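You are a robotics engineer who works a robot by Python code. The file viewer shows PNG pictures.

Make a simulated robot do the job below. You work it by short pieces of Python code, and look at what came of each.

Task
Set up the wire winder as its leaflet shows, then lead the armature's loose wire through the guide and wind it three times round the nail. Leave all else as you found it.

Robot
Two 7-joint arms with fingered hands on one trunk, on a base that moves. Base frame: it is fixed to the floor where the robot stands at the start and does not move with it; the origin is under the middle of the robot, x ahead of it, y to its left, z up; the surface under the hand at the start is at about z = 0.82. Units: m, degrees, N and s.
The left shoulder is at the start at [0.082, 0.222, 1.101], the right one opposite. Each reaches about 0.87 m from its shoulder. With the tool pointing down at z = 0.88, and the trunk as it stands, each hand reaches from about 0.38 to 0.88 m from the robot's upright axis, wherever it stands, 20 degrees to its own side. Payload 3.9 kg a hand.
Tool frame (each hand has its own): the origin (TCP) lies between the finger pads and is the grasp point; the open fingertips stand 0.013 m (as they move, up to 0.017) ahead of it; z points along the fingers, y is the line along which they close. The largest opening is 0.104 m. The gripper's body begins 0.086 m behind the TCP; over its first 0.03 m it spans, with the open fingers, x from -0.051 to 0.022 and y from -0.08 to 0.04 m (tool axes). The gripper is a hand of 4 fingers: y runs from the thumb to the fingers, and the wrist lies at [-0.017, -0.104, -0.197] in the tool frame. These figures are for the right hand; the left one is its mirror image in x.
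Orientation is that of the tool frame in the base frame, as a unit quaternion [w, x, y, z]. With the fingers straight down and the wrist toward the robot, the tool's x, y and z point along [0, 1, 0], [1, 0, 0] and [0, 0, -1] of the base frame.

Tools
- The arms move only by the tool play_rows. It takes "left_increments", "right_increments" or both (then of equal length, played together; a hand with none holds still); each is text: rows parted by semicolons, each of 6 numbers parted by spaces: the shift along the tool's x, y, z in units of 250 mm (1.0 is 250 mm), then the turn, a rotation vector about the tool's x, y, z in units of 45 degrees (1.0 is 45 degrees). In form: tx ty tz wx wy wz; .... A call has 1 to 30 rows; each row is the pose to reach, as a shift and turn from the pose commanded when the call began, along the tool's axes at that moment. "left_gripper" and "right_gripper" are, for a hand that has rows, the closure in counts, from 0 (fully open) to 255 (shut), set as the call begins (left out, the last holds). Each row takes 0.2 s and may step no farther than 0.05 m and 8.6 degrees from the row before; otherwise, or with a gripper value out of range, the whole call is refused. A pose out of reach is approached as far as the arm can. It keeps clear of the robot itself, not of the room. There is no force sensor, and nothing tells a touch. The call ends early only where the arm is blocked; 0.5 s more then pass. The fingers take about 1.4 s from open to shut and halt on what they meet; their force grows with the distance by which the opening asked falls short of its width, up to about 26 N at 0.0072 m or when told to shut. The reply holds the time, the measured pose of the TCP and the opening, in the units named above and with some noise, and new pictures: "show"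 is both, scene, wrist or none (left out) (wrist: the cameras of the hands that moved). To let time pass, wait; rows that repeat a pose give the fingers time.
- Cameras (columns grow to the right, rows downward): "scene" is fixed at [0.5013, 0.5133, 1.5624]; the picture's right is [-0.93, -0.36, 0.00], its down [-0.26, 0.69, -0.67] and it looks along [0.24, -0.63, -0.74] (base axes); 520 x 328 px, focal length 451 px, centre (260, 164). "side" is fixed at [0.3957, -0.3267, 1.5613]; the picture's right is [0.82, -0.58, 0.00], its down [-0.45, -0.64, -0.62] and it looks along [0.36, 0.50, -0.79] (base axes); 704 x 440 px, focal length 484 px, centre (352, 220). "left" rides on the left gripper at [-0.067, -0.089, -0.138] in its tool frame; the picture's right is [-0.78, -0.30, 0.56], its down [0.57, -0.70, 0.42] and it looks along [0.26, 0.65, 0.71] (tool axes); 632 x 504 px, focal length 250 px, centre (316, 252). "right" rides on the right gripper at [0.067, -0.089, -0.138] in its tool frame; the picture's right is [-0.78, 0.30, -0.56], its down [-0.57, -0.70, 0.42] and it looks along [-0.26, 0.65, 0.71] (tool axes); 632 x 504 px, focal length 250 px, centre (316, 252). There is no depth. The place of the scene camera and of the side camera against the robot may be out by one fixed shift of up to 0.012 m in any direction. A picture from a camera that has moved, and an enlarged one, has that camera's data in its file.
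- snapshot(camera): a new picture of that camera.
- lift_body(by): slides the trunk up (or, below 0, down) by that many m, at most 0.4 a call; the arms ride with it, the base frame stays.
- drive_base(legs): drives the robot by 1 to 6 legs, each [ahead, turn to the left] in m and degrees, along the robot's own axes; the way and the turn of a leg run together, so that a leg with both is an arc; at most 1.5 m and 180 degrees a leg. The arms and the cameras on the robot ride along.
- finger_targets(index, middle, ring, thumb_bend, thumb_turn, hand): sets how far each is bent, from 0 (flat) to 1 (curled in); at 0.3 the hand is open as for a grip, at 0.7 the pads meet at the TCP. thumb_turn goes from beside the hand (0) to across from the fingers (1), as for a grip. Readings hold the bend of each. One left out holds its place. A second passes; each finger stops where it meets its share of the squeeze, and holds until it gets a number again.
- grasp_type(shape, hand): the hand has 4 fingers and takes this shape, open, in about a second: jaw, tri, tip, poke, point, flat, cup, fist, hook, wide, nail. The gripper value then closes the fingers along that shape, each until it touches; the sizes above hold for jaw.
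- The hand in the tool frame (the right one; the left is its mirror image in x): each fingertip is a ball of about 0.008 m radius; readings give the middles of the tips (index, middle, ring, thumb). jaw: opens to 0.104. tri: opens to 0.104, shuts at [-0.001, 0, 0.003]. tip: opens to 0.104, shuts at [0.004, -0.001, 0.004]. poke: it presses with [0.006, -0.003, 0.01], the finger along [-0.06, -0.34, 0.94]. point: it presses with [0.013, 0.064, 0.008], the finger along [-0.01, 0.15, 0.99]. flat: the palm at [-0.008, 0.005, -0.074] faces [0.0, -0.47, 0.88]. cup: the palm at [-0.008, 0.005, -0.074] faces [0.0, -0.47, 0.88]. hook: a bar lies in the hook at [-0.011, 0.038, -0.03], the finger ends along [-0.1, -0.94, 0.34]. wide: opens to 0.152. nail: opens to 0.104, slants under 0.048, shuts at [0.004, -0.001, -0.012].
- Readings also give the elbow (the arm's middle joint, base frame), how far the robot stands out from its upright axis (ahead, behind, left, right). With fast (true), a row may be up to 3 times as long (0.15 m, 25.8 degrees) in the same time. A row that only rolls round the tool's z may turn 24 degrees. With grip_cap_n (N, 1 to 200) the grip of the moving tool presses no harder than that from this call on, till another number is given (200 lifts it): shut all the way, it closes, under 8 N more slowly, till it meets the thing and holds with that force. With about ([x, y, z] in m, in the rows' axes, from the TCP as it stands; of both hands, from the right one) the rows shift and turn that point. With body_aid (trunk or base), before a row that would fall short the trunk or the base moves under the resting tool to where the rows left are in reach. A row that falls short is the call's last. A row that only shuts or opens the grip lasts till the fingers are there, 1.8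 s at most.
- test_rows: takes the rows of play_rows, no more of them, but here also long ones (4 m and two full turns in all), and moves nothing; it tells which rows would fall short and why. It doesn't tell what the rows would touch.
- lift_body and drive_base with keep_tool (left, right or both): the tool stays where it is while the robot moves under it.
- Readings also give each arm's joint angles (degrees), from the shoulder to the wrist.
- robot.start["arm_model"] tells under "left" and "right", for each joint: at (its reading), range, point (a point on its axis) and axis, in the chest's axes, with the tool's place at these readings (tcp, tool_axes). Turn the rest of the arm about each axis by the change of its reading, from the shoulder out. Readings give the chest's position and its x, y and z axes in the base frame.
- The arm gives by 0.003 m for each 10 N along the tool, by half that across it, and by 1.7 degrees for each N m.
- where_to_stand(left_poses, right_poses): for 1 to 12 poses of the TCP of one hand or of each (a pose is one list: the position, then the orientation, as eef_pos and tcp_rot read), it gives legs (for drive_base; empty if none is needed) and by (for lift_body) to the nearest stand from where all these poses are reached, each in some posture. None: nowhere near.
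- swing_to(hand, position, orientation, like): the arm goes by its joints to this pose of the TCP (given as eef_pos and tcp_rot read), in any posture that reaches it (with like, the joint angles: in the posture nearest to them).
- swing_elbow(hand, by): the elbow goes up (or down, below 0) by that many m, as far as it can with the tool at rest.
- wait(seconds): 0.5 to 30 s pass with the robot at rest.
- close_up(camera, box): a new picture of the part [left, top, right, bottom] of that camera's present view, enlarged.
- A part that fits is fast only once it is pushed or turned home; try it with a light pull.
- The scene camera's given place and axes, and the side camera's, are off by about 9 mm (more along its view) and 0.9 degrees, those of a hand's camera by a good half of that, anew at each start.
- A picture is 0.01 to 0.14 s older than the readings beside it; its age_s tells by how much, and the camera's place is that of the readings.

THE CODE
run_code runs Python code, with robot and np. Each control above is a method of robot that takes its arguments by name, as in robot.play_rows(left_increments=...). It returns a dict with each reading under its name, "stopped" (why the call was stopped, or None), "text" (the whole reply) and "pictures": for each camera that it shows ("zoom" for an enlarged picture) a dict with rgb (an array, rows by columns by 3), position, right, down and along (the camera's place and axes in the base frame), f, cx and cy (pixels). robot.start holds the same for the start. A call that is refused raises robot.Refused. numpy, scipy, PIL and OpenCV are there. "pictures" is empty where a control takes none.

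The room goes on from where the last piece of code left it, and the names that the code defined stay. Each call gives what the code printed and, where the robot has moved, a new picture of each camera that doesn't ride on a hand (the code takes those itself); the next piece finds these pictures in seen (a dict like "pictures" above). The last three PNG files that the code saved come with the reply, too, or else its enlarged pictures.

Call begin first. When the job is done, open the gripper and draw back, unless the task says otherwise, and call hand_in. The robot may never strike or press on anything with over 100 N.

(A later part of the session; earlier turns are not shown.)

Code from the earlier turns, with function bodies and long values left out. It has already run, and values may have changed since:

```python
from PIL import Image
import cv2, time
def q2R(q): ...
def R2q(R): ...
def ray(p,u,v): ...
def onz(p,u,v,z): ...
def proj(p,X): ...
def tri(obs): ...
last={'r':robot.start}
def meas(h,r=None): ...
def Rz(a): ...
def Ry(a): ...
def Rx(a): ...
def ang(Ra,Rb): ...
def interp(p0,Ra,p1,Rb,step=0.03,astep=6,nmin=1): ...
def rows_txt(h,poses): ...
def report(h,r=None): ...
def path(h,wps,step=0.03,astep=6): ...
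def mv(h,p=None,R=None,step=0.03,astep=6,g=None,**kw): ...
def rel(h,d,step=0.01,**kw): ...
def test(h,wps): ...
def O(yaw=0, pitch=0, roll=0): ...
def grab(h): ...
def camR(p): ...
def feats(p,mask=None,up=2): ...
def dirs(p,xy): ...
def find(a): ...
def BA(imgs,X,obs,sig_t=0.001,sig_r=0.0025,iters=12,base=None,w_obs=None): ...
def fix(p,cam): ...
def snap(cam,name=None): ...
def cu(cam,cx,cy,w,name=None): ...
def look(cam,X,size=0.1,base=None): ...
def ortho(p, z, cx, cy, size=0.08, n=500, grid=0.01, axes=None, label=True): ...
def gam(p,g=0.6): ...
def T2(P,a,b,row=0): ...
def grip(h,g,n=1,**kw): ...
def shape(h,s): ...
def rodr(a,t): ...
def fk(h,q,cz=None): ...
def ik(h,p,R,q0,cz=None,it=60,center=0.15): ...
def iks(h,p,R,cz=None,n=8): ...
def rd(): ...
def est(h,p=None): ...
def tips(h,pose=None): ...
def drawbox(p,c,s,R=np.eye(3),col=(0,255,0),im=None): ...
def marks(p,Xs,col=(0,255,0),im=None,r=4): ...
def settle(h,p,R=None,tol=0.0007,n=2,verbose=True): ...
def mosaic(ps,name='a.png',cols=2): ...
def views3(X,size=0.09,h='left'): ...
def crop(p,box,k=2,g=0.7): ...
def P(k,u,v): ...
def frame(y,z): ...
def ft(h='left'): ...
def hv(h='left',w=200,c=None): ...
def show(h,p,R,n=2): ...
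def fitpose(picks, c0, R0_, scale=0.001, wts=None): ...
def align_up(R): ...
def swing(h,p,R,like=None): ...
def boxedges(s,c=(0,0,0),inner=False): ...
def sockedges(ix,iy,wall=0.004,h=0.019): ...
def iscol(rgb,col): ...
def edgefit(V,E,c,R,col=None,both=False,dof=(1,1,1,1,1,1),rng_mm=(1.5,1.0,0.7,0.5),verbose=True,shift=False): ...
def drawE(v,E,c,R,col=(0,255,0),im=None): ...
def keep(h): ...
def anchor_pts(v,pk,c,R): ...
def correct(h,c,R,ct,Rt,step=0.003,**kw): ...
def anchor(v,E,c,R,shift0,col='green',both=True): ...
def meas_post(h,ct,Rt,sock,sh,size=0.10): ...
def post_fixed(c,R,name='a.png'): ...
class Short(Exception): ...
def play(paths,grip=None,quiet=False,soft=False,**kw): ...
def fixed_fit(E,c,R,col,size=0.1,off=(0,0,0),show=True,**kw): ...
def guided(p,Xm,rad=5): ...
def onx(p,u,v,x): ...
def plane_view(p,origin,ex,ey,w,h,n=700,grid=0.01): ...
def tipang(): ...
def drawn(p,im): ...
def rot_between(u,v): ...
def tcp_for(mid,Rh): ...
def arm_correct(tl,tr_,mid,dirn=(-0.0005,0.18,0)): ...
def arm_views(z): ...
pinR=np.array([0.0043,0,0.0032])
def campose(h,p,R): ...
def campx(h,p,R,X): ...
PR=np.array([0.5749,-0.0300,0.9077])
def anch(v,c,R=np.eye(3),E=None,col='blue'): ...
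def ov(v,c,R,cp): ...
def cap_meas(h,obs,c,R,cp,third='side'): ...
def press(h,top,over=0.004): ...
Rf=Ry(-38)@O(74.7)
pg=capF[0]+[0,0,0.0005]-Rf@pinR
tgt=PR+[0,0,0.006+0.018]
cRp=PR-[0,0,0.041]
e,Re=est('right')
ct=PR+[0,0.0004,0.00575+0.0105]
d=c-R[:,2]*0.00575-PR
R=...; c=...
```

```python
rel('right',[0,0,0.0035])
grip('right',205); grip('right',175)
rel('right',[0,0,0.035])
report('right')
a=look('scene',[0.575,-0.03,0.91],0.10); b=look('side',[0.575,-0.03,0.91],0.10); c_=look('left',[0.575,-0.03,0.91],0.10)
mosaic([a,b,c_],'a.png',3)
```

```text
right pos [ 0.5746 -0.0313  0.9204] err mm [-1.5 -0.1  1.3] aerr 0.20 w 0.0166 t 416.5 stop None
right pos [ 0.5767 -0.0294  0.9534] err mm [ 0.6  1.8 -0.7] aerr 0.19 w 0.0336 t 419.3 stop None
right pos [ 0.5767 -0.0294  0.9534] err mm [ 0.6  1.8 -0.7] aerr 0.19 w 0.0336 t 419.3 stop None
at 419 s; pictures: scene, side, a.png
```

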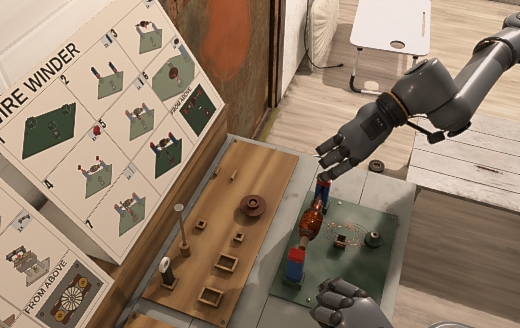

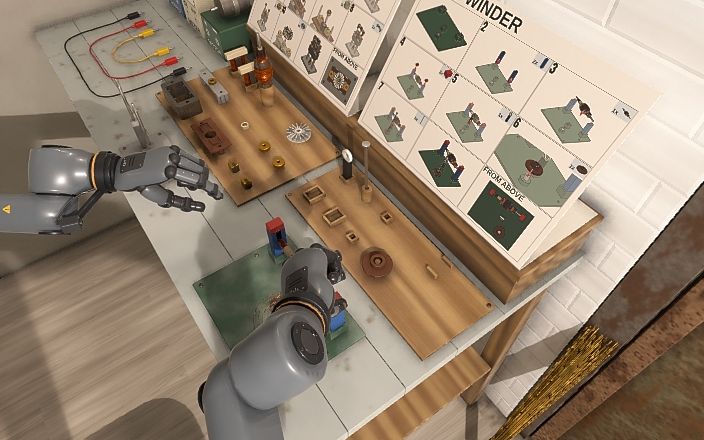

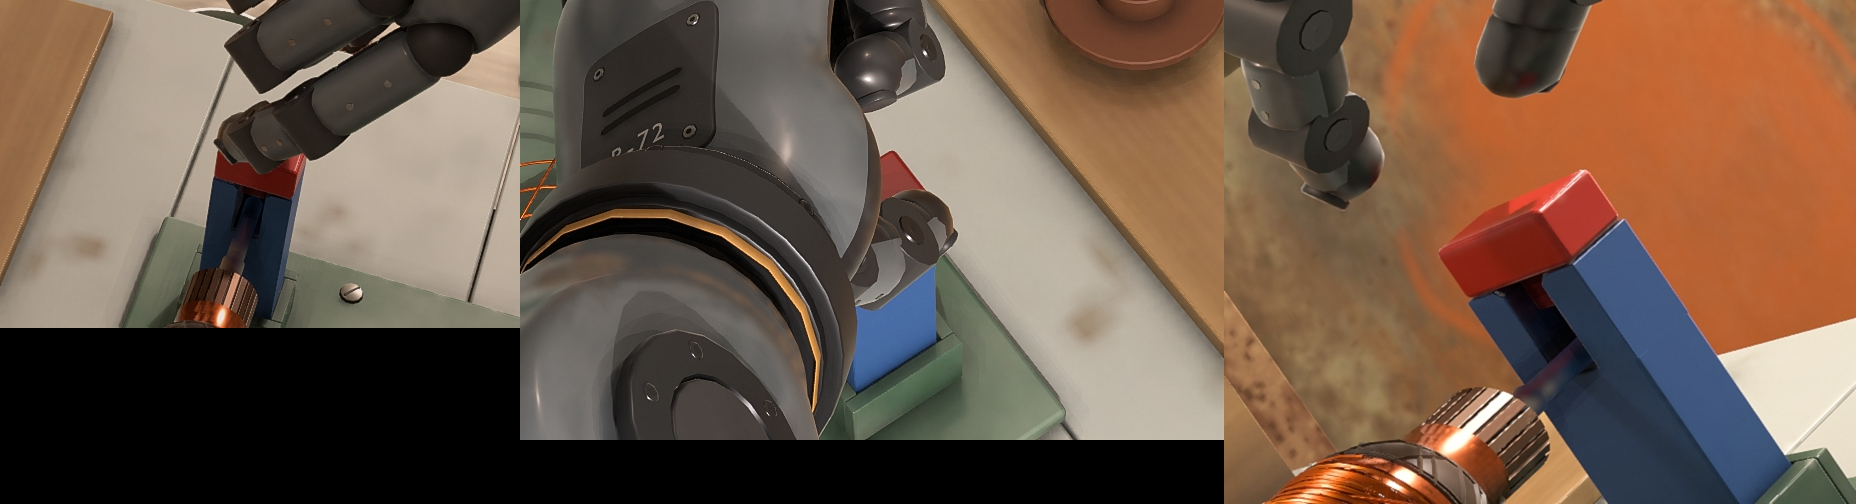

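```python
rel('right',[0,0,0.06])
mv('right',[0.52,-0.20,1.06],O(45))
report('right')
a=look('scene',[0.51,0.03,0.85],0.20); b=look('side',[0.51,0.03,0.85],0.20); c_=look('left',[0.51,0.03,0.85],0.20)
mosaic([a,b,c_],'a.png',3)
```

```text
right pos [ 0.5754 -0.0319  1.0139] err mm [-0.7 -0.7 -0.2] aerr 0.19 w 0.0336 t 420.9 stop None
right pos [ 0.519  -0.1993  1.0619] err mm [-1.   0.7  1.9] aerr 0.21 w 0.0336 t 422.9 stop None
right pos [ 0.519  -0.1993  1.0619] err mm [-1.   0.7  1.9] aerr 0.21 w 0.0336 t 422.9 stop None
at 423 s; pictures: scene, side, a.png
```

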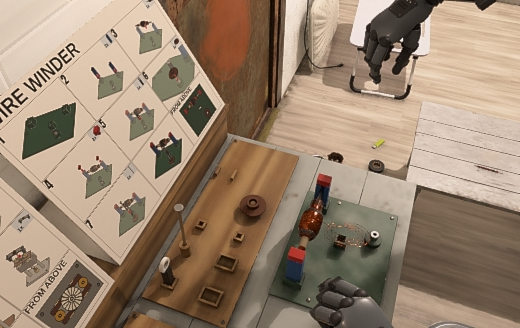

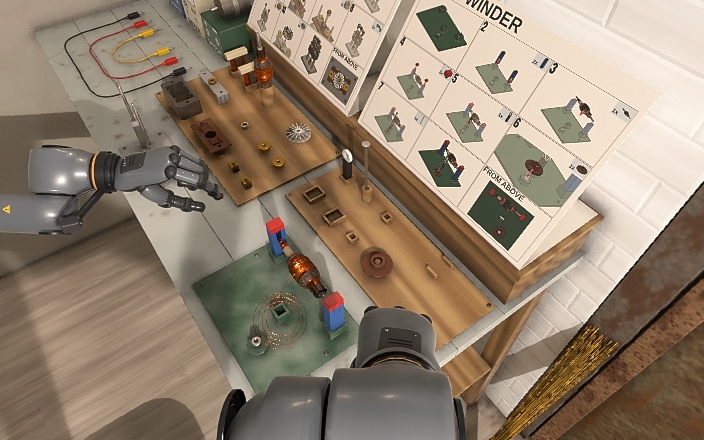

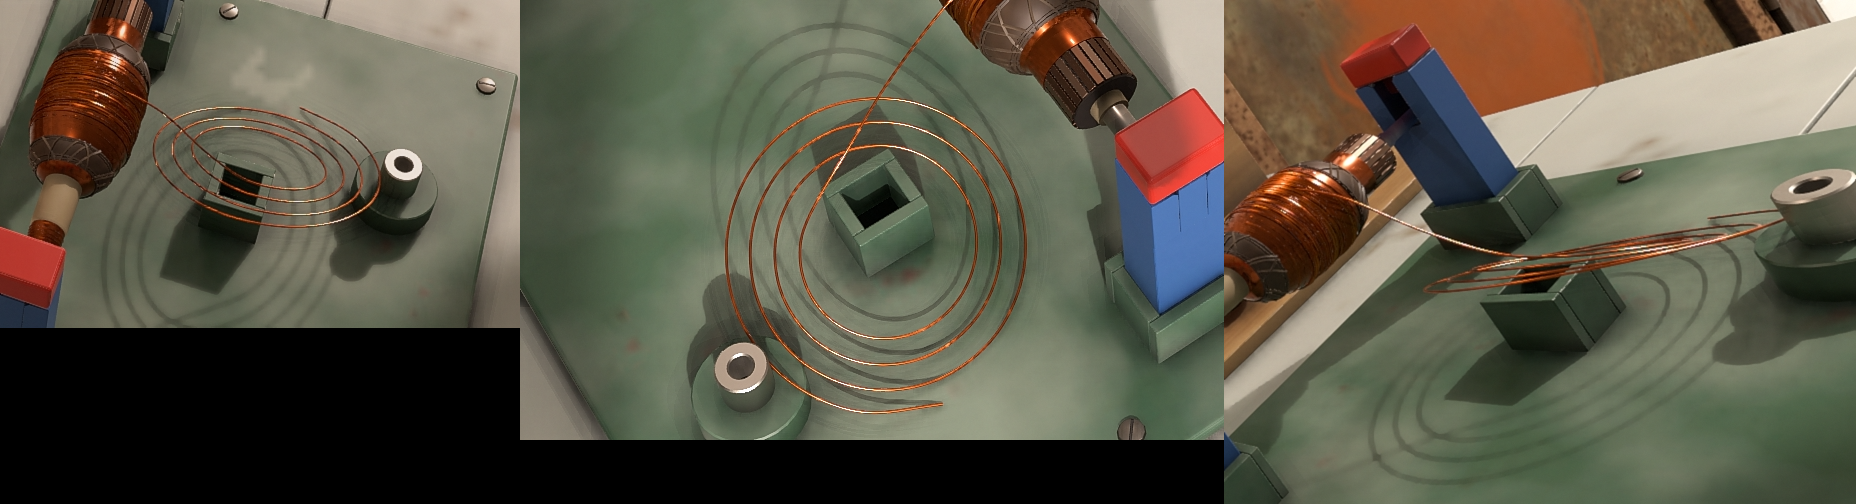

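```python
ps=[cu('side',468,122,118),cu('side',535,170,118),cu('side',392,122,118),cu('side',440,168,118),cu('side',500,212,118),cu('scene',185,100,90)]
mosaic(ps[:4],'a.png',2); mosaic(ps[4:],'b.png',2)
```

```text
at 423 s; pictures: a.png, b.png
```

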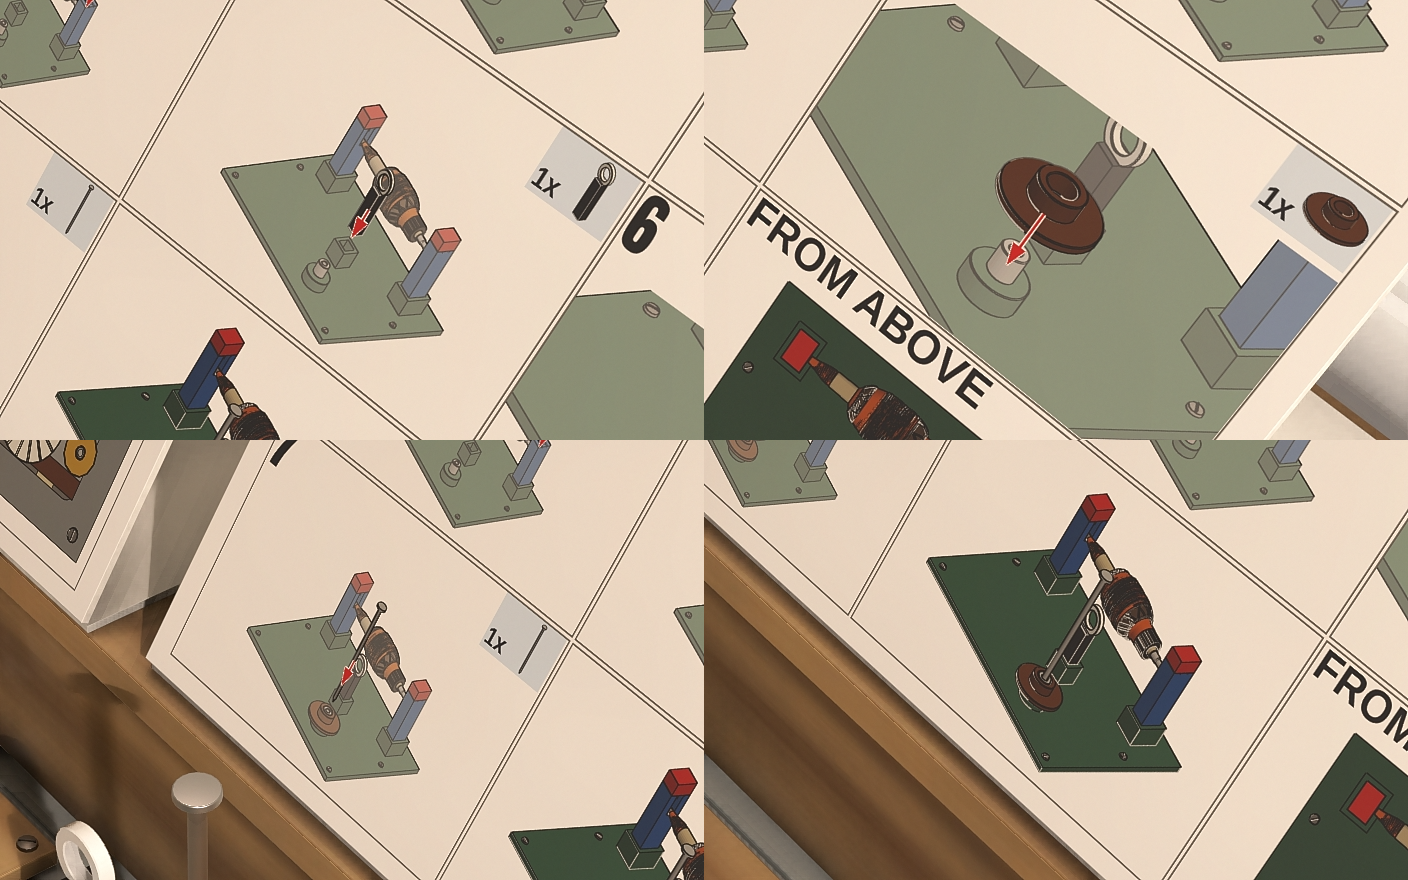

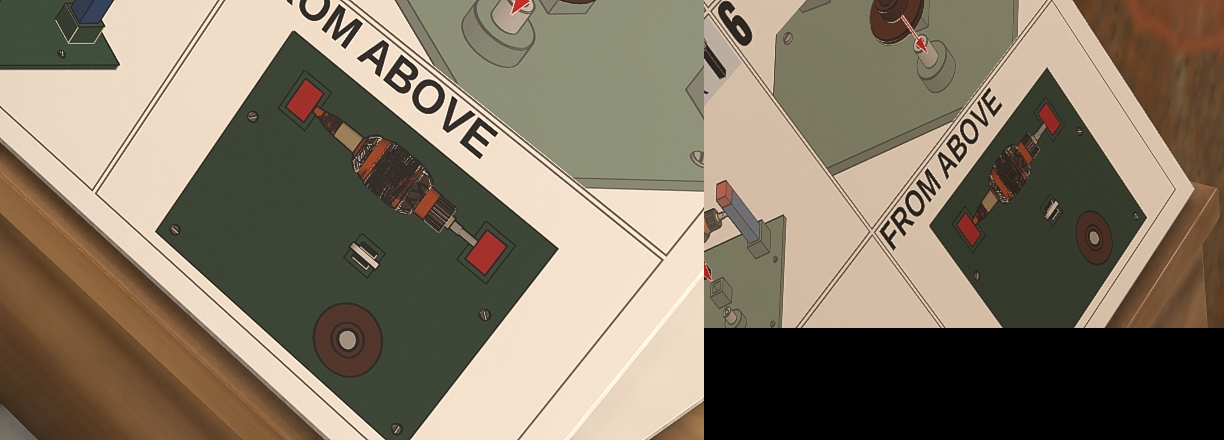

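```python
from scipy import ndimage as ndi
from scipy.interpolate import splprep, splev
def wmap(p,s=1.2):
    im=p['rgb'].astype(np.float32)
    c=(im[...,0]-0.5*im[...,1]-0.5*im[...,2])
    c=c/(ndi.gaussian_filter(im.mean(2),6)+40)*140
    r=ndi.gaussian_filter(c,s)-ndi.median_filter(ndi.gaussian_filter(c,s),size=int(8*s)|1)
    return np.clip(r,0,None)
Vs=[look('side',[0.505,0.02,0.85],0.18),look('scene',[0.505,0.025,0.85],0.15),look('left',[0.505,0.025,0.85],0.15)]
W=[wmap(v) for v in Vs]
mosaic(Vs,'a.png',3)
ims=[np.dstack([np.clip(w*8,0,255).astype(np.uint8)]*3) for w in W]
M=last['offs'],last['ps']
mosaic(ims,'b.png',3); last['offs'],last['ps']=M
z=cu('side',290,335,30); Image.fromarray(z['rgb']).save('c.png')
```

```text
at 423 s; pictures: a.png, b.png, c.png
```

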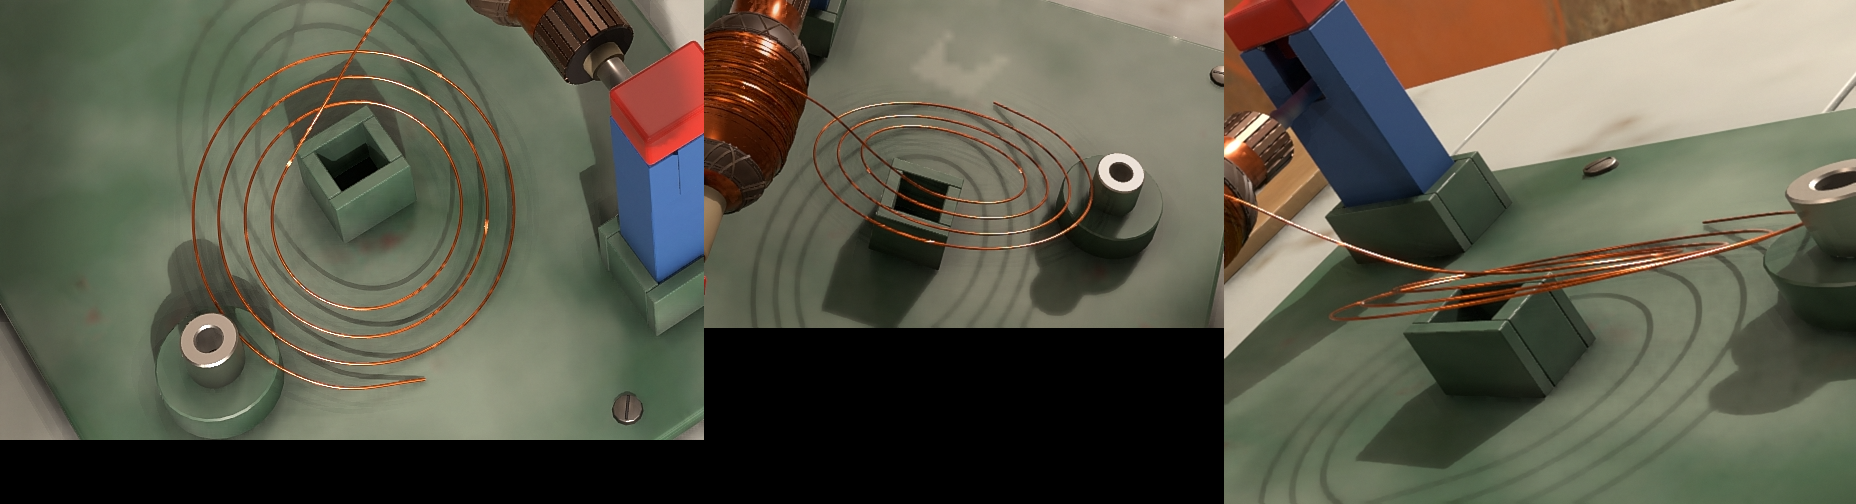

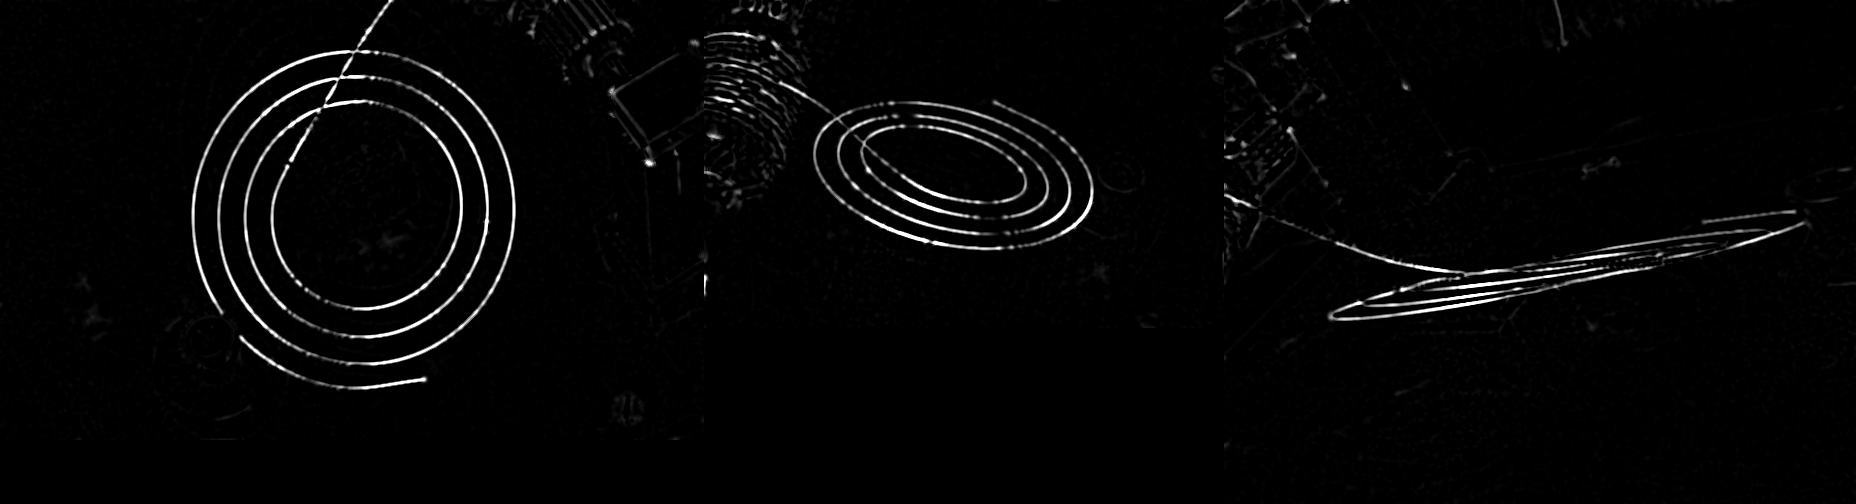

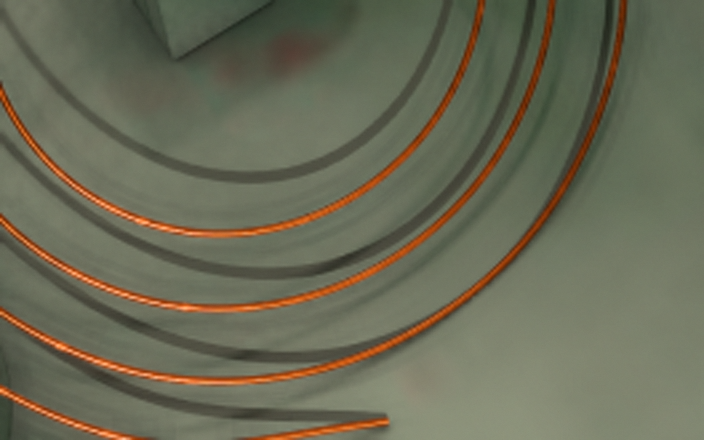

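```python
def resamp(C,ds):
    C=np.array(C,float); s=np.r_[0,np.cumsum(np.linalg.norm(np.diff(C,axis=0),axis=1))]
    n=max(2,int(round(s[-1]/ds))+1); t=np.linspace(0,s[-1],n)
    return np.stack([np.interp(t,s,C[:,k]) for k in range(C.shape[1])],1)
def clen(C): return float(np.linalg.norm(np.diff(C,axis=0),axis=1).sum())
def samp(W,uv): 
    uv=np.asarray(uv); return ndi.map_coordinates(W,[uv[...,1]-0.5,uv[...,0]-0.5],order=1,mode='constant',cval=0)
def follow(W,p0,d0,n=2000,step=4,stop=None,thr=3,gap=10,amax=14):
    # greedy ridge follower with look-ahead
    p=np.array(p0,float); a=np.arctan2(d0[1],d0[0]); out=[p.copy()]; miss=0; k=0.
    for i in range(n):
        best=None
        for da in np.radians(np.arange(-amax,amax+.1,1.0)):
            for kk in (k-0.03,k,k+0.03):
                aa=a+da+kk*np.arange(5); pts=p+step*np.cumsum(np.stack([np.cos(aa),np.sin(aa)],1),0)
                sc=np.minimum(samp(W,pts),20)@np.array([1.3,1.2,1,.8,.6])-25*abs(da-k)-20*abs(kk-k)
                if best is None or sc>best[0]: best=(sc,da,kk,pts[0])
        _,da,kk,p=best; a+=da; k=0.8*k+0.2*da; out.append(p.copy())
        miss=miss+1 if samp(W,p[None])[0]<thr else 0
        if miss>gap: out=out[:-miss]; break
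        if stop is not None and np.linalg.norm(p-stop)<step*1.2: break
    return np.array(out)
def lift3d(C2,p,others,d0,d1,nd=240,lam=0.5,ds=None):
    # DP over depth along the rays of view p; others = [(pic,W)]
    rs=[ray(p,u,v) for u,v in C2]; D=np.linspace(d0,d1,nd)
    X=np.array([[o+d*t for t in D] for o,d in rs])
    S=np.zeros(X.shape[:2])
    for q,Wq in others: S+=np.minimum(samp(ndi.gaussian_filter(Wq,1.5),proj(q,X)),8)/8
    dd=(D[:,None]-D[None])*1000; T=lam*dd**2/10
    acc=-S[0]; bk=[]
    for i in range(1,len(X)):
        m=acc[None]+T; j=m.argmin(1); bk.append(j); acc=m[np.arange(nd),j]-S[i]
    j=acc.argmin(); idx=[j]
    for b in bk[::-1]: j=b[j]; idx.append(j)
    idx=idx[::-1]; return X[np.arange(len(X)),idx]
def snake(C,views,Ws,rng=(8,5,3,2),ds=0.003,w2=30.,thr=3):
    C=resamp(C,ds)
    for r in rng:
        n=len(C); import scipy.sparse as sp, scipy.sparse.linalg as spl
        rows=[];cols=[];vals=[];b=[];k=0
        for p,Wp in zip(views,Ws):
            U=proj(p,C); T=np.gradient(U,axis=0); tn=np.linalg.norm(T,axis=1); T/=tn[:,None]+1e-9; N=np.stack([-T[:,1],T[:,0]],1)
            t=np.arange(-r,r+.01,0.25); S=samp(Wp,U[:,None]+t[None,:,None]*N[:,None]); Sw=np.minimum(S,25)*np.exp(-0.5*(t/(r*0.8))**2)+0.05*S
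            j=Sw.argmax(1); ok=(S[np.arange(n),j]>thr)&(j>0)&(j<len(t)-1)&(((C-p['position'])@p['along'])>0.02)
            J=np.stack([((proj(p,C+1e-4*e)-U)*N).sum(1)/1e-4 for e in np.eye(3)],1); nj=np.linalg.norm(J,axis=1)
            for i in np.where(ok)[0]:
                for a in range(3): rows.append(k);cols.append(3*i+a);vals.append(J[i,a]/nj[i])
                b.append(t[j[i]]/nj[i]); k+=1
        w=np.sqrt(w2)
        for i in range(n-3):
            for a in range(3):
                for q,cf in enumerate((1,-3,3,-1)): rows.append(k);cols.append(3*(i+q)+a);vals.append(w*cf)
                b.append(-w*(C[i,a]-3*C[i+1,a]+3*C[i+2,a]-C[i+3,a])); k+=1
        for i in range(3*n): rows.append(k);cols.append(i);vals.append(0.12);b.append(0);k+=1
        A=sp.csr_matrix((vals,(rows,cols)),shape=(k,3*n)); x=spl.spsolve((A.T@A).tocsc(),A.T@np.array(b))
        C=resamp(C+x.reshape(-1,3),ds)
    return C
def drawC(p,C,col=(0,255,255),every=1):
    im=p['rgb'].copy(); U=proj(p,C)-0.5; ok=((C-p['position'])@p['along'])>0.01
    for i in range(0,len(U),every):
        if ok[i] and np.abs(U[i]).max()<5000: cv2.circle(im,(int(round(U[i,0])),int(round(U[i,1]))),1,col,-1)
    return drawn(p,im)
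c2=follow(W[0],(388,2),(-0.55,0.83),stop=np.array([425,379]))
print(len(c2),c2[-1])
d=np.linalg.norm(np.array([0.5,0.02,0.85])-Vs[0]['position'])
C=lift3d(c2[::2],Vs[0],[(Vs[1],W[1]),(Vs[2],W[2])],d-0.05,d+0.04,lam=1.5)
C=snake(ndi.gaussian_filter1d(C,1.5,axis=0,mode='nearest'),Vs,W)
print(clen(C)); print(np.round(C[::8],4)); print(C[-1])
mosaic([drawC(v,C,every=2) for v in Vs],'a.png',3)
```

```text
752 [421.1152 378.8058]
0.7919237062266533
[[ 0.5382  0.0509  0.8853]
 [ 0.5211  0.0489  0.8686]
 [ 0.5015  0.0425  0.8567]
 [ 0.4858  0.0277  0.8478]
 [ 0.491   0.0088  0.8357]
 [ 0.5125  0.0013  0.8317]
 [ 0.5323  0.0121  0.8373]
 [ 0.5354  0.0327  0.8475]
 [ 0.5199  0.0475  0.8567]
 [ 0.4966  0.0474  0.8571]
 [ 0.4803  0.0323  0.8497]
 [ 0.4804  0.0119  0.8383]
 [ 0.4968 -0.0029  0.8304]
 [ 0.5202 -0.0038  0.8285]
 [ 0.5385  0.0095  0.8349]
 [ 0.5435  0.0304  0.8446]
 [ 0.5325  0.0488  0.8542]
 [ 0.5108  0.0565  0.8592]
 [ 0.488   0.0507  0.8574]
 [ 0.4735  0.0333  0.8507]
 [ 0.4729  0.0122  0.8403]
 [ 0.4862 -0.0052  0.8313]
 [ 0.5083 -0.0122  0.8265]
 [ 0.5312 -0.0065  0.8267]
 [ 0.5468  0.0097  0.8341]
 [ 0.5508  0.0313  0.8431]
 [ 0.5414  0.0508  0.8525]
 [ 0.5217  0.0621  0.8593]
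 [ 0.4981  0.062   0.8615]
 [ 0.4775  0.0506  0.8586]
 [ 0.4662  0.0311  0.8512]
 [ 0.4668  0.0094  0.8417]
 [ 0.4793 -0.0087  0.8329]
 [ 0.5004 -0.0181  0.8269]]
[ 0.5004 -0.0181  0.8269]
at 423 s; pictures: a.png
```

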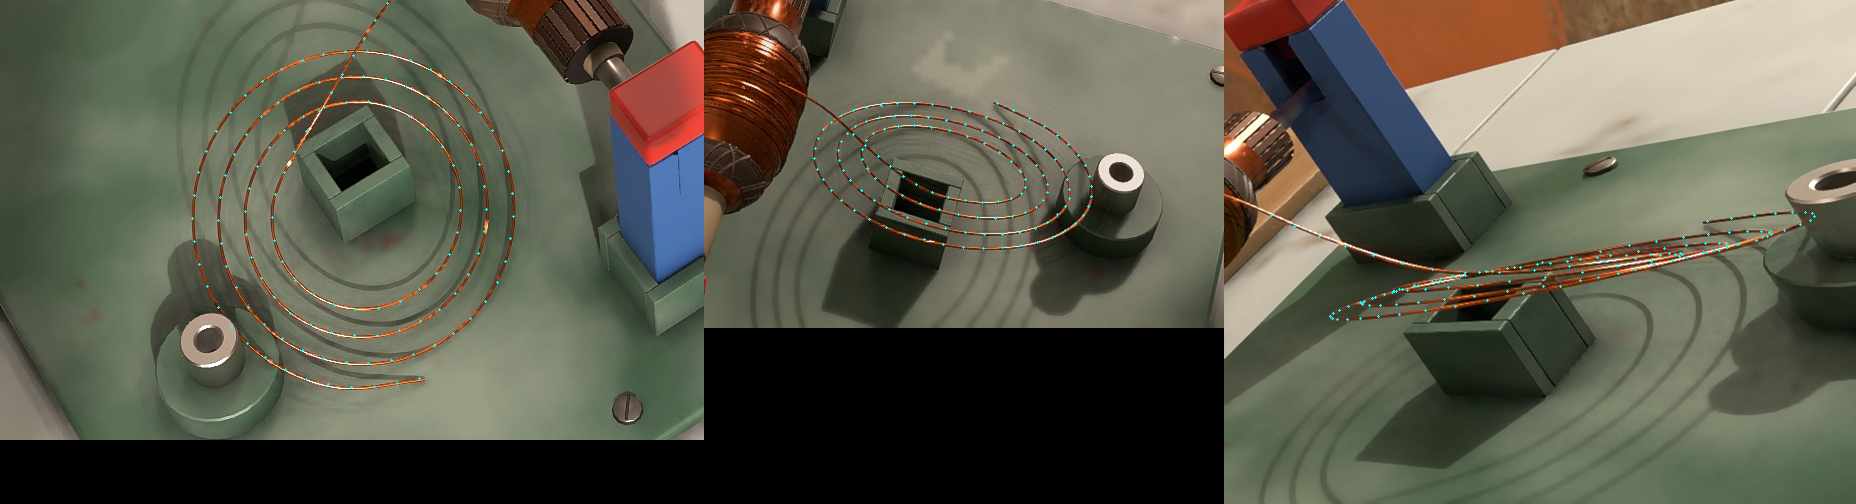

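```python
C0=C.copy()
Vl=[look(k,[0.54,0.052,0.88],0.10) for k in ('side','scene','left')]
Wl=[wmap(v,1.6) for v in Vl]
mosaic([drawC(v,C[:30]) for v in Vl],'a.png',3)
```

```text
at 423 s; pictures: a.png
```

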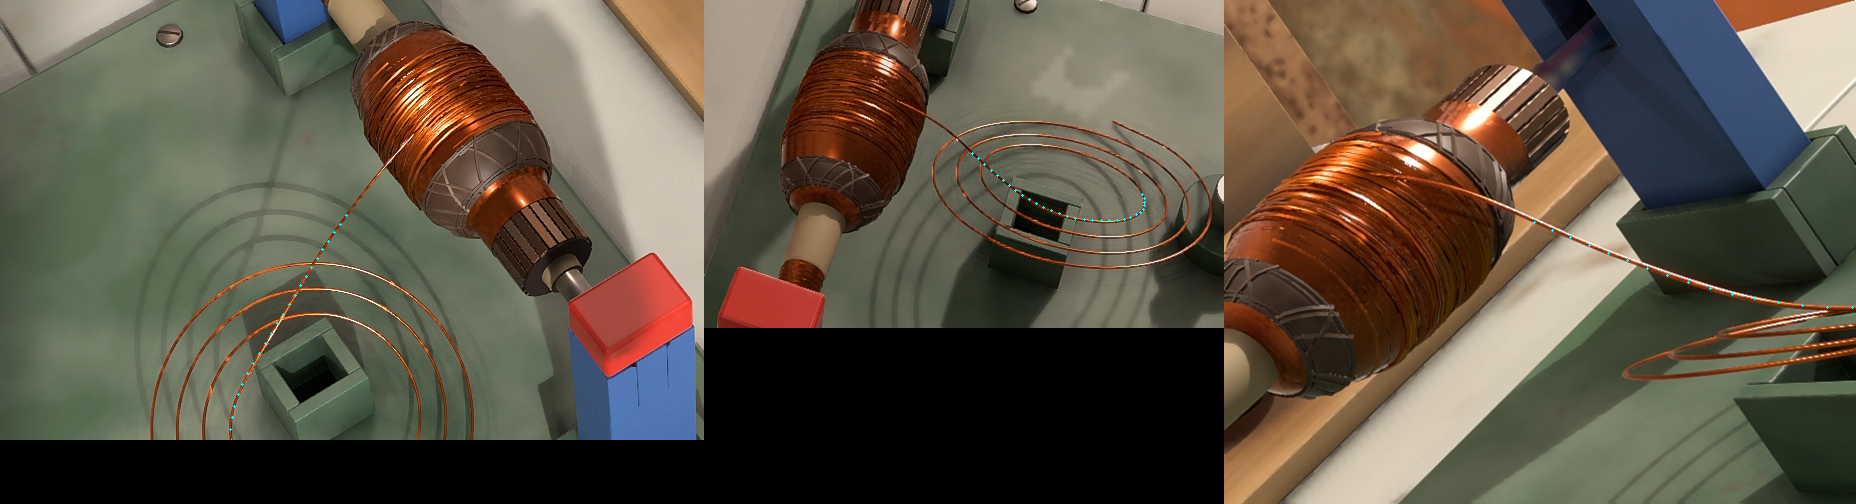

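```python
print(tri([P(0,415,133),P(1,897,102),P(2,1385,175)]))
root=tri([P(0,415,133),P(1,897,102),P(2,1385,175)])[0]
Cl=snake(np.vstack([root,C0[:30]]),Vl,Wl)
print(np.round(Cl[:26:2],4))
mosaic([drawC(v,Cl) for v in Vl],'a.png',3)
print(last['r']['text'])
```

```text
(array([0.5621, 0.0521, 0.901 ]), [0.0009, 0.001, 0.0014])
[[0.5609 0.0516 0.9007]
 [0.5553 0.0515 0.8985]
 [0.55   0.0513 0.8955]
 [0.5452 0.0511 0.8918]
 [0.5407 0.0509 0.8878]
 [0.5364 0.0507 0.8835]
 [0.5321 0.0505 0.8792]
 [0.5278 0.05   0.8749]
 [0.5235 0.0493 0.8708]
 [0.519  0.0485 0.8668]
 [0.5142 0.0473 0.8633]
 [0.5092 0.0457 0.8602]
 [0.504  0.0437 0.8577]]
t: 422.9
left_eef_pos: [0.502, 0.2303, 0.9494]
left_tcp_rot: [0.332, 0.801, 0.461, 0.19]
left_grip_width: 0.0349
left_shape: tip
left_bend: [0.57, 0.93, 0.95, 0.57, 1.0]
left_fingertips: [[-0.0095, 0.0243, 0.0039], [0.011, -0.004, -0.0454], [0.0299, -0.0073, -0.0538], [0.0002, -0.0256, 0.0026]]
left_joint angles: [-26.8, 67.9, 3.3, 139.2, 23.6, -9.2, 37.5]
left_elbow: [0.0031, 0.4874, 0.9986]
right_eef_pos: [0.519, -0.1993, 1.0619]
right_tcp_rot: [0.0, 0.384, 0.923, 0.001]
right_grip_width: 0.0336
right_shape: tip
right_bend: [0.58, 0.93, 0.95, 0.58, 1.0]
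right_fingertips: [[0.0089, 0.0239, 0.0041], [-0.0109, -0.0045, -0.0458], [-0.0298, -0.0064, -0.0533], [0.0, -0.0248, 0.0036]]
right_joint angles: [61.2, 90.8, -35.1, 123.3, 105.7, -67.0, 7.7]
right_elbow: [0.1847, -0.4874, 1.1618]
right joints allow a turn about the tool's z of: [190.0, -170.0]
trunk travel left (down, up): [-0.548, 0.392]
robot x, y, heading: [-0.0007, -0.003, -0.1]
stands out: [0.578, 0.235, 0.568, 0.557]
chest position: [-0.0, -0.0015, 1.0968]
chest axes: [[1.0, -0.0001, -0.0002], [0.0001, 1.0, 0.0], [0.0002, 0.0, 1.0]]
at 423 s; pictures: a.png
```

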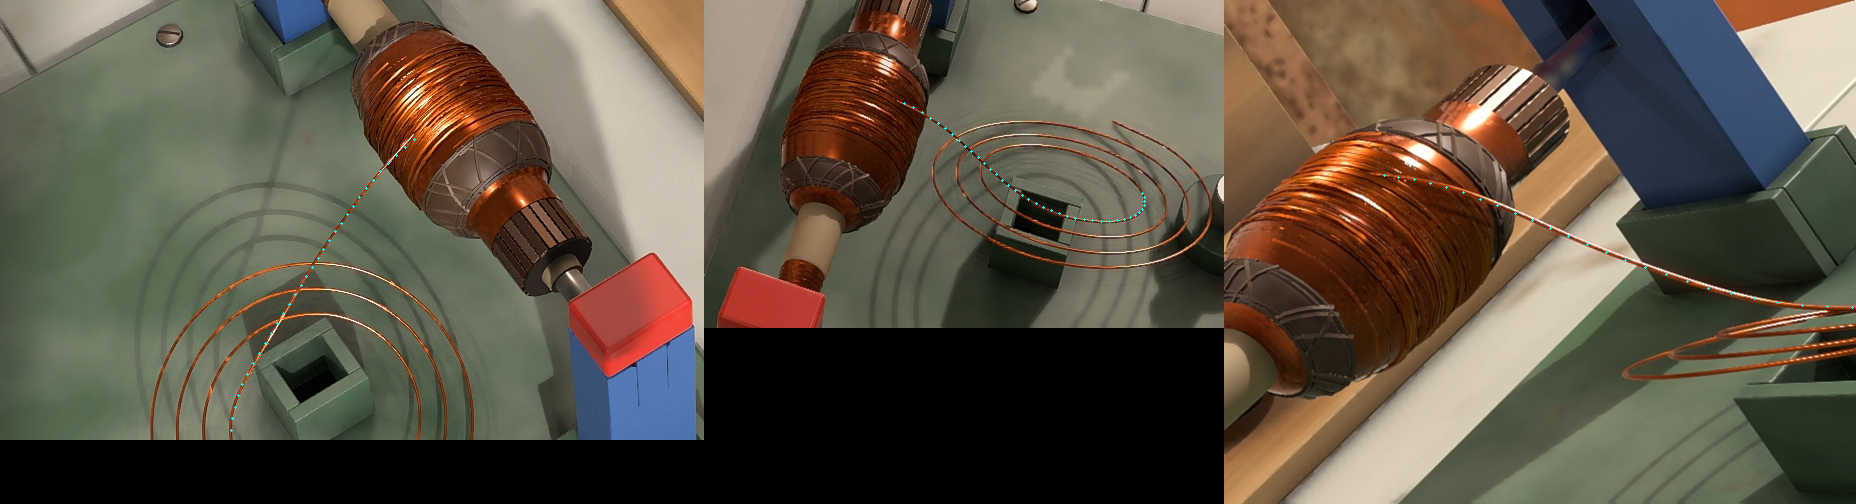

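```python
ims=[]
for s in ('tip','tri','nail'):
    shape('right',s); grip('right',255,grip_cap_n=200); rd()
    r=last['r']; print(s,r['right_fingertips'],r['right_grip_width'],r['right_bend'])
    p,R=meas('right')
    ims+=[gam(look('right',p,0.06),0.5),gam(look('scene',p,0.06),0.5)]
    grip('right',170)
mosaic(ims[0::2]+ims[1::2],'a.png',3)
```

```text
tip [[0.0063, -0.0098, -0.0027], [-0.0106, -0.0029, -0.0498], [-0.0308, -0.0062, -0.0582], [-0.0055, 0.004, -0.0022]] 0.0002 [0.75, 0.96, 0.98, 0.76, 1.0]
tri [[0.0072, 0.0036, 0.0036], [-0.0116, -0.0001, 0.0027], [-0.0306, -0.0072, -0.0591], [-0.0002, -0.0035, 0.0013]] 0.0 [0.71, 0.72, 0.99, 0.72, 1.0]
nail [[0.007, 0.0003, -0.0143], [-0.0112, -0.0032, -0.0497], [-0.0298, -0.0065, -0.0579], [-0.0021, -0.0036, -0.0145]] 0.0001 [0.78, 0.96, 0.98, 0.57, 1.0]
at 447 s; pictures: scene, side, a.png
```

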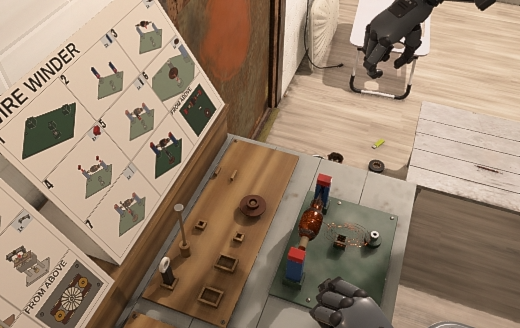

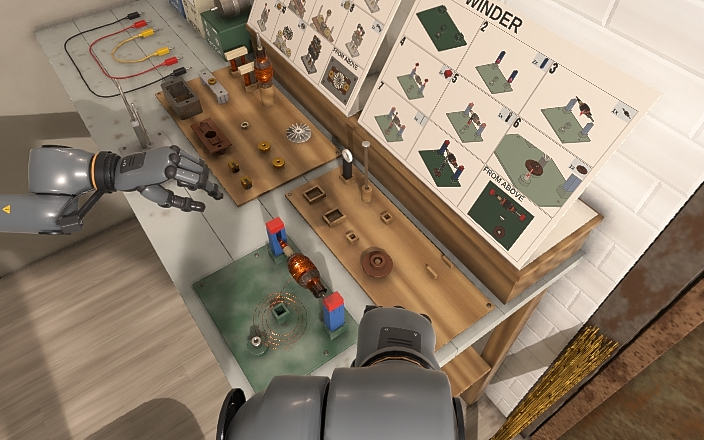

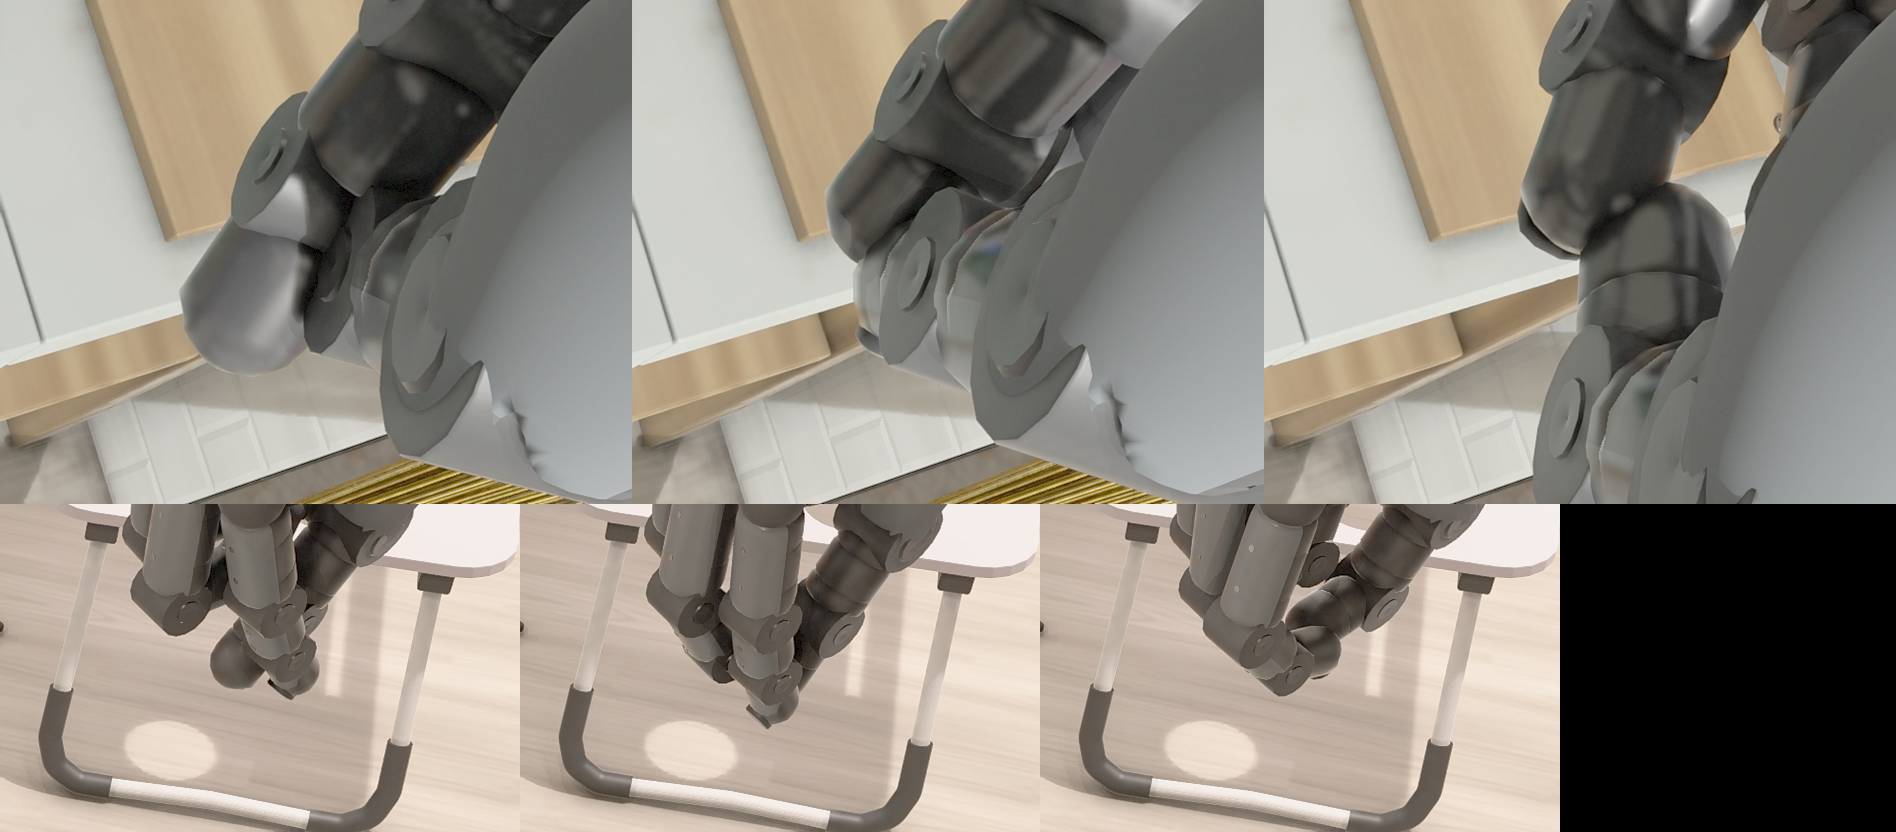

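```python
for s in ('tip','tri'):
    shape('right',s); grip('right',200)
    grip('right',254,grip_cap_n=200); rd(); r=last['r']; print(s,254,r['right_fingertips'],r['right_grip_width'])
    for cap in (3,6,10,15):
        grip('right',215); grip('right',255,grip_cap_n=cap); rd(); rd()
        r=last['r']; print(s,cap,r['right_fingertips'],r['right_grip_width'],r['t'] if 't' in r else '')
    grip('right',170)
```

```text
tip 254 [[0.0055, -0.0106, -0.0024], [-0.0108, -0.0022, -0.0516], [-0.0297, -0.0074, -0.0595], [-0.005, 0.004, -0.0024]] 0.0001
tip 3 [[0.0067, 0.0044, 0.0039], [-0.011, -0.0033, -0.0524], [-0.0293, -0.0057, -0.059], [0.0011, -0.0062, 0.003]] 0.0 455.5
tip 6 [[0.0072, 0.0032, 0.0038], [-0.0116, -0.0018, -0.0574], [-0.0296, -0.0057, -0.0637], [-0.0011, -0.0072, 0.0017]] 0.0 458.9
tip 10 [[0.0072, 0.0015, 0.0034], [-0.0108, -0.0034, -0.0562], [-0.0302, -0.0062, -0.063], [-0.0009, -0.0067, 0.0019]] 0.0001 462.1
tip 15 [[0.0072, 0.0024, 0.0037], [-0.011, -0.0034, -0.0543], [-0.0308, -0.0063, -0.0614], [-0.0024, -0.0042, 0.0022]] 0.0 465.4
tri 254 [[0.0073, 0.0047, 0.0044], [-0.0119, 0.0003, 0.0015], [-0.0302, -0.007, -0.0597], [-0.0001, -0.0027, 0.0014]] 0.0001
tri 3 [[0.007, 0.005, 0.0043], [-0.0106, 0.0036, 0.004], [-0.0303, -0.0062, -0.0585], [-0.0002, -0.0066, 0.0022]] 0.0 474.8
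tri 6 [[0.0063, 0.0033, 0.0034], [-0.0117, 0.0029, 0.0027], [-0.0297, -0.006, -0.0628], [-0.0006, -0.0068, 0.0033]] 0.0 478.3
tri 10 [[0.007, 0.0063, 0.0038], [-0.0117, 0.0023, 0.0019], [-0.0299, -0.0048, -0.064], [0.0001, -0.0041, 0.0024]] 0.0 481.4
tri 15 [[0.0069, 0.0052, 0.0045], [-0.011, 0.0022, 0.0033], [-0.0303, -0.0064, -0.0629], [0.0004, -0.0043, 0.0019]] 0.0 484.6
at 486 s; pictures: scene, side
```

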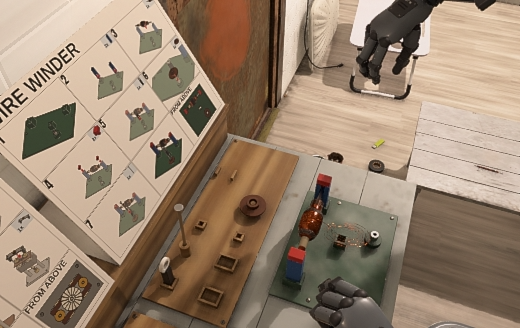

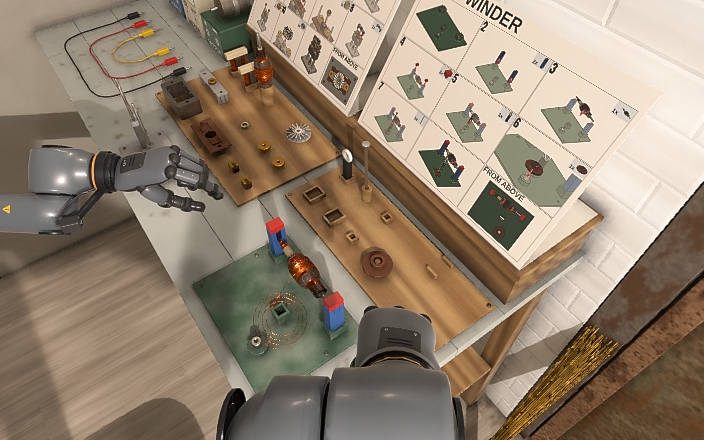

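```python
shape('right','tip'); grip('right',190)
# full wire estimate: lead + coil
k=np.argmin(np.linalg.norm(C0[:40]-Cl[-3],axis=1)); Cw=resamp(np.vstack([Cl[:-3],C0[k:]]),0.003); print(clen(Cw))
PIN={'right':np.array([0.0035,-0.0012,0.003]),'left':np.array([-0.0035,-0.0012,0.003])}
NA=33.
def pinR_(h,n,z):
    # tool orientation with contact normal n (thumb->index) and fingers along z
    F=frame(n,z); return F@Rz(NA if h=='right' else -NA)
Rt=pinR_('right',[0,1,0],[0,0,-1]); print(np.round(Rt@np.array([np.sin(np.radians(NA)),np.cos(np.radians(NA)),0]),3), ang(Rt,O(57)))
AX=np.array([0.575,0.052,0.8875])
Q=Cw[14]; print('Q',Q)
def xf(X,a,b,c=0):
    X=AX+(X-AX)@Ry(a).T; r=AX+Ry(a)@(root-AX)
    return r+(X-r)@(Ry(c)@Rz(b)).T
import matplotlib; matplotlib.use('Agg'); import matplotlib.pyplot as plt
def plot_scene(Cs,name='a.png',extra=None):
    fig,ax=plt.subplots(1,3,figsize=(17,6.5))
    for a,(i,j) in zip(ax,((1,0),(0,2),(1,2))):
        for X in Cs: a.plot(X[:,i],X[:,j],'-',lw=1); a.plot(X[-1,i],X[-1,j],'o',ms=3)
        for lo,hi,cl in BOXES: a.add_patch(plt.Rectangle((lo[i],lo[j]),hi[i]-lo[i],hi[j]-lo[j],fill=False,ec=cl,lw=0.8))
        if extra is not None: a.plot(extra[:,i],extra[:,j],'k.',ms=2)
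        a.set_aspect('equal'); a.grid(alpha=.3); a.set_xlabel('xyz'[i]); a.set_ylabel('xyz'[j])
    ax[0].invert_xaxis(); ax[2].invert_xaxis(); plt.tight_layout(); plt.savefig(name,dpi=100); plt.close()
BOXES=[((0.42,-0.07,0.818),(0.60,0.18,0.8245),'g'),((0.556,0.025,0.8685),(0.594,0.085,0.9065),'brown'),((0.566,-0.02,0.8785),(0.584,0.135,0.8965),'brown'),
((0.562,0.1347,0.8245),(0.587,0.1517,0.9195),'b'),((0.5624,-0.0385,0.8245),(0.5874,-0.0215,0.9195),'b'),((0.558,0.130,0.8245),(0.591,0.156,0.845),'g'),((0.558,-0.043,0.8245),(0.591,-0.017,0.845),'g'),
((0.5045,0.028,0.8245),(0.527,0.050,0.845),'g'),((0.509,0.027,0.845),(0.5225,0.051,0.903),'k'),((0.431,-0.0166,0.836),(0.487,0.0394,0.841),'r'),((0.456,0.0084,0.84),(0.462,0.0144,0.972),'k')]
plot_scene([Cw,xf(Cw,25,0),xf(Cw,25,-68),xf(Cw,25,-68,-15)])
```

```text
0.8191776772182535
[-0.  1.  0.] 5.847992282548002e-15
Q [0.5282 0.05   0.8752]
Traceback (most recent call last):
  File "code123", line 15, in <module>
    import matplotlib; matplotlib.use('Agg'); import matplotlib.pyplot as plt
    ^^^^^^^^^^^^^^^^^
ModuleNotFoundError: No module named 'matplotlib'
at 489 s; pictures: scene, side
```

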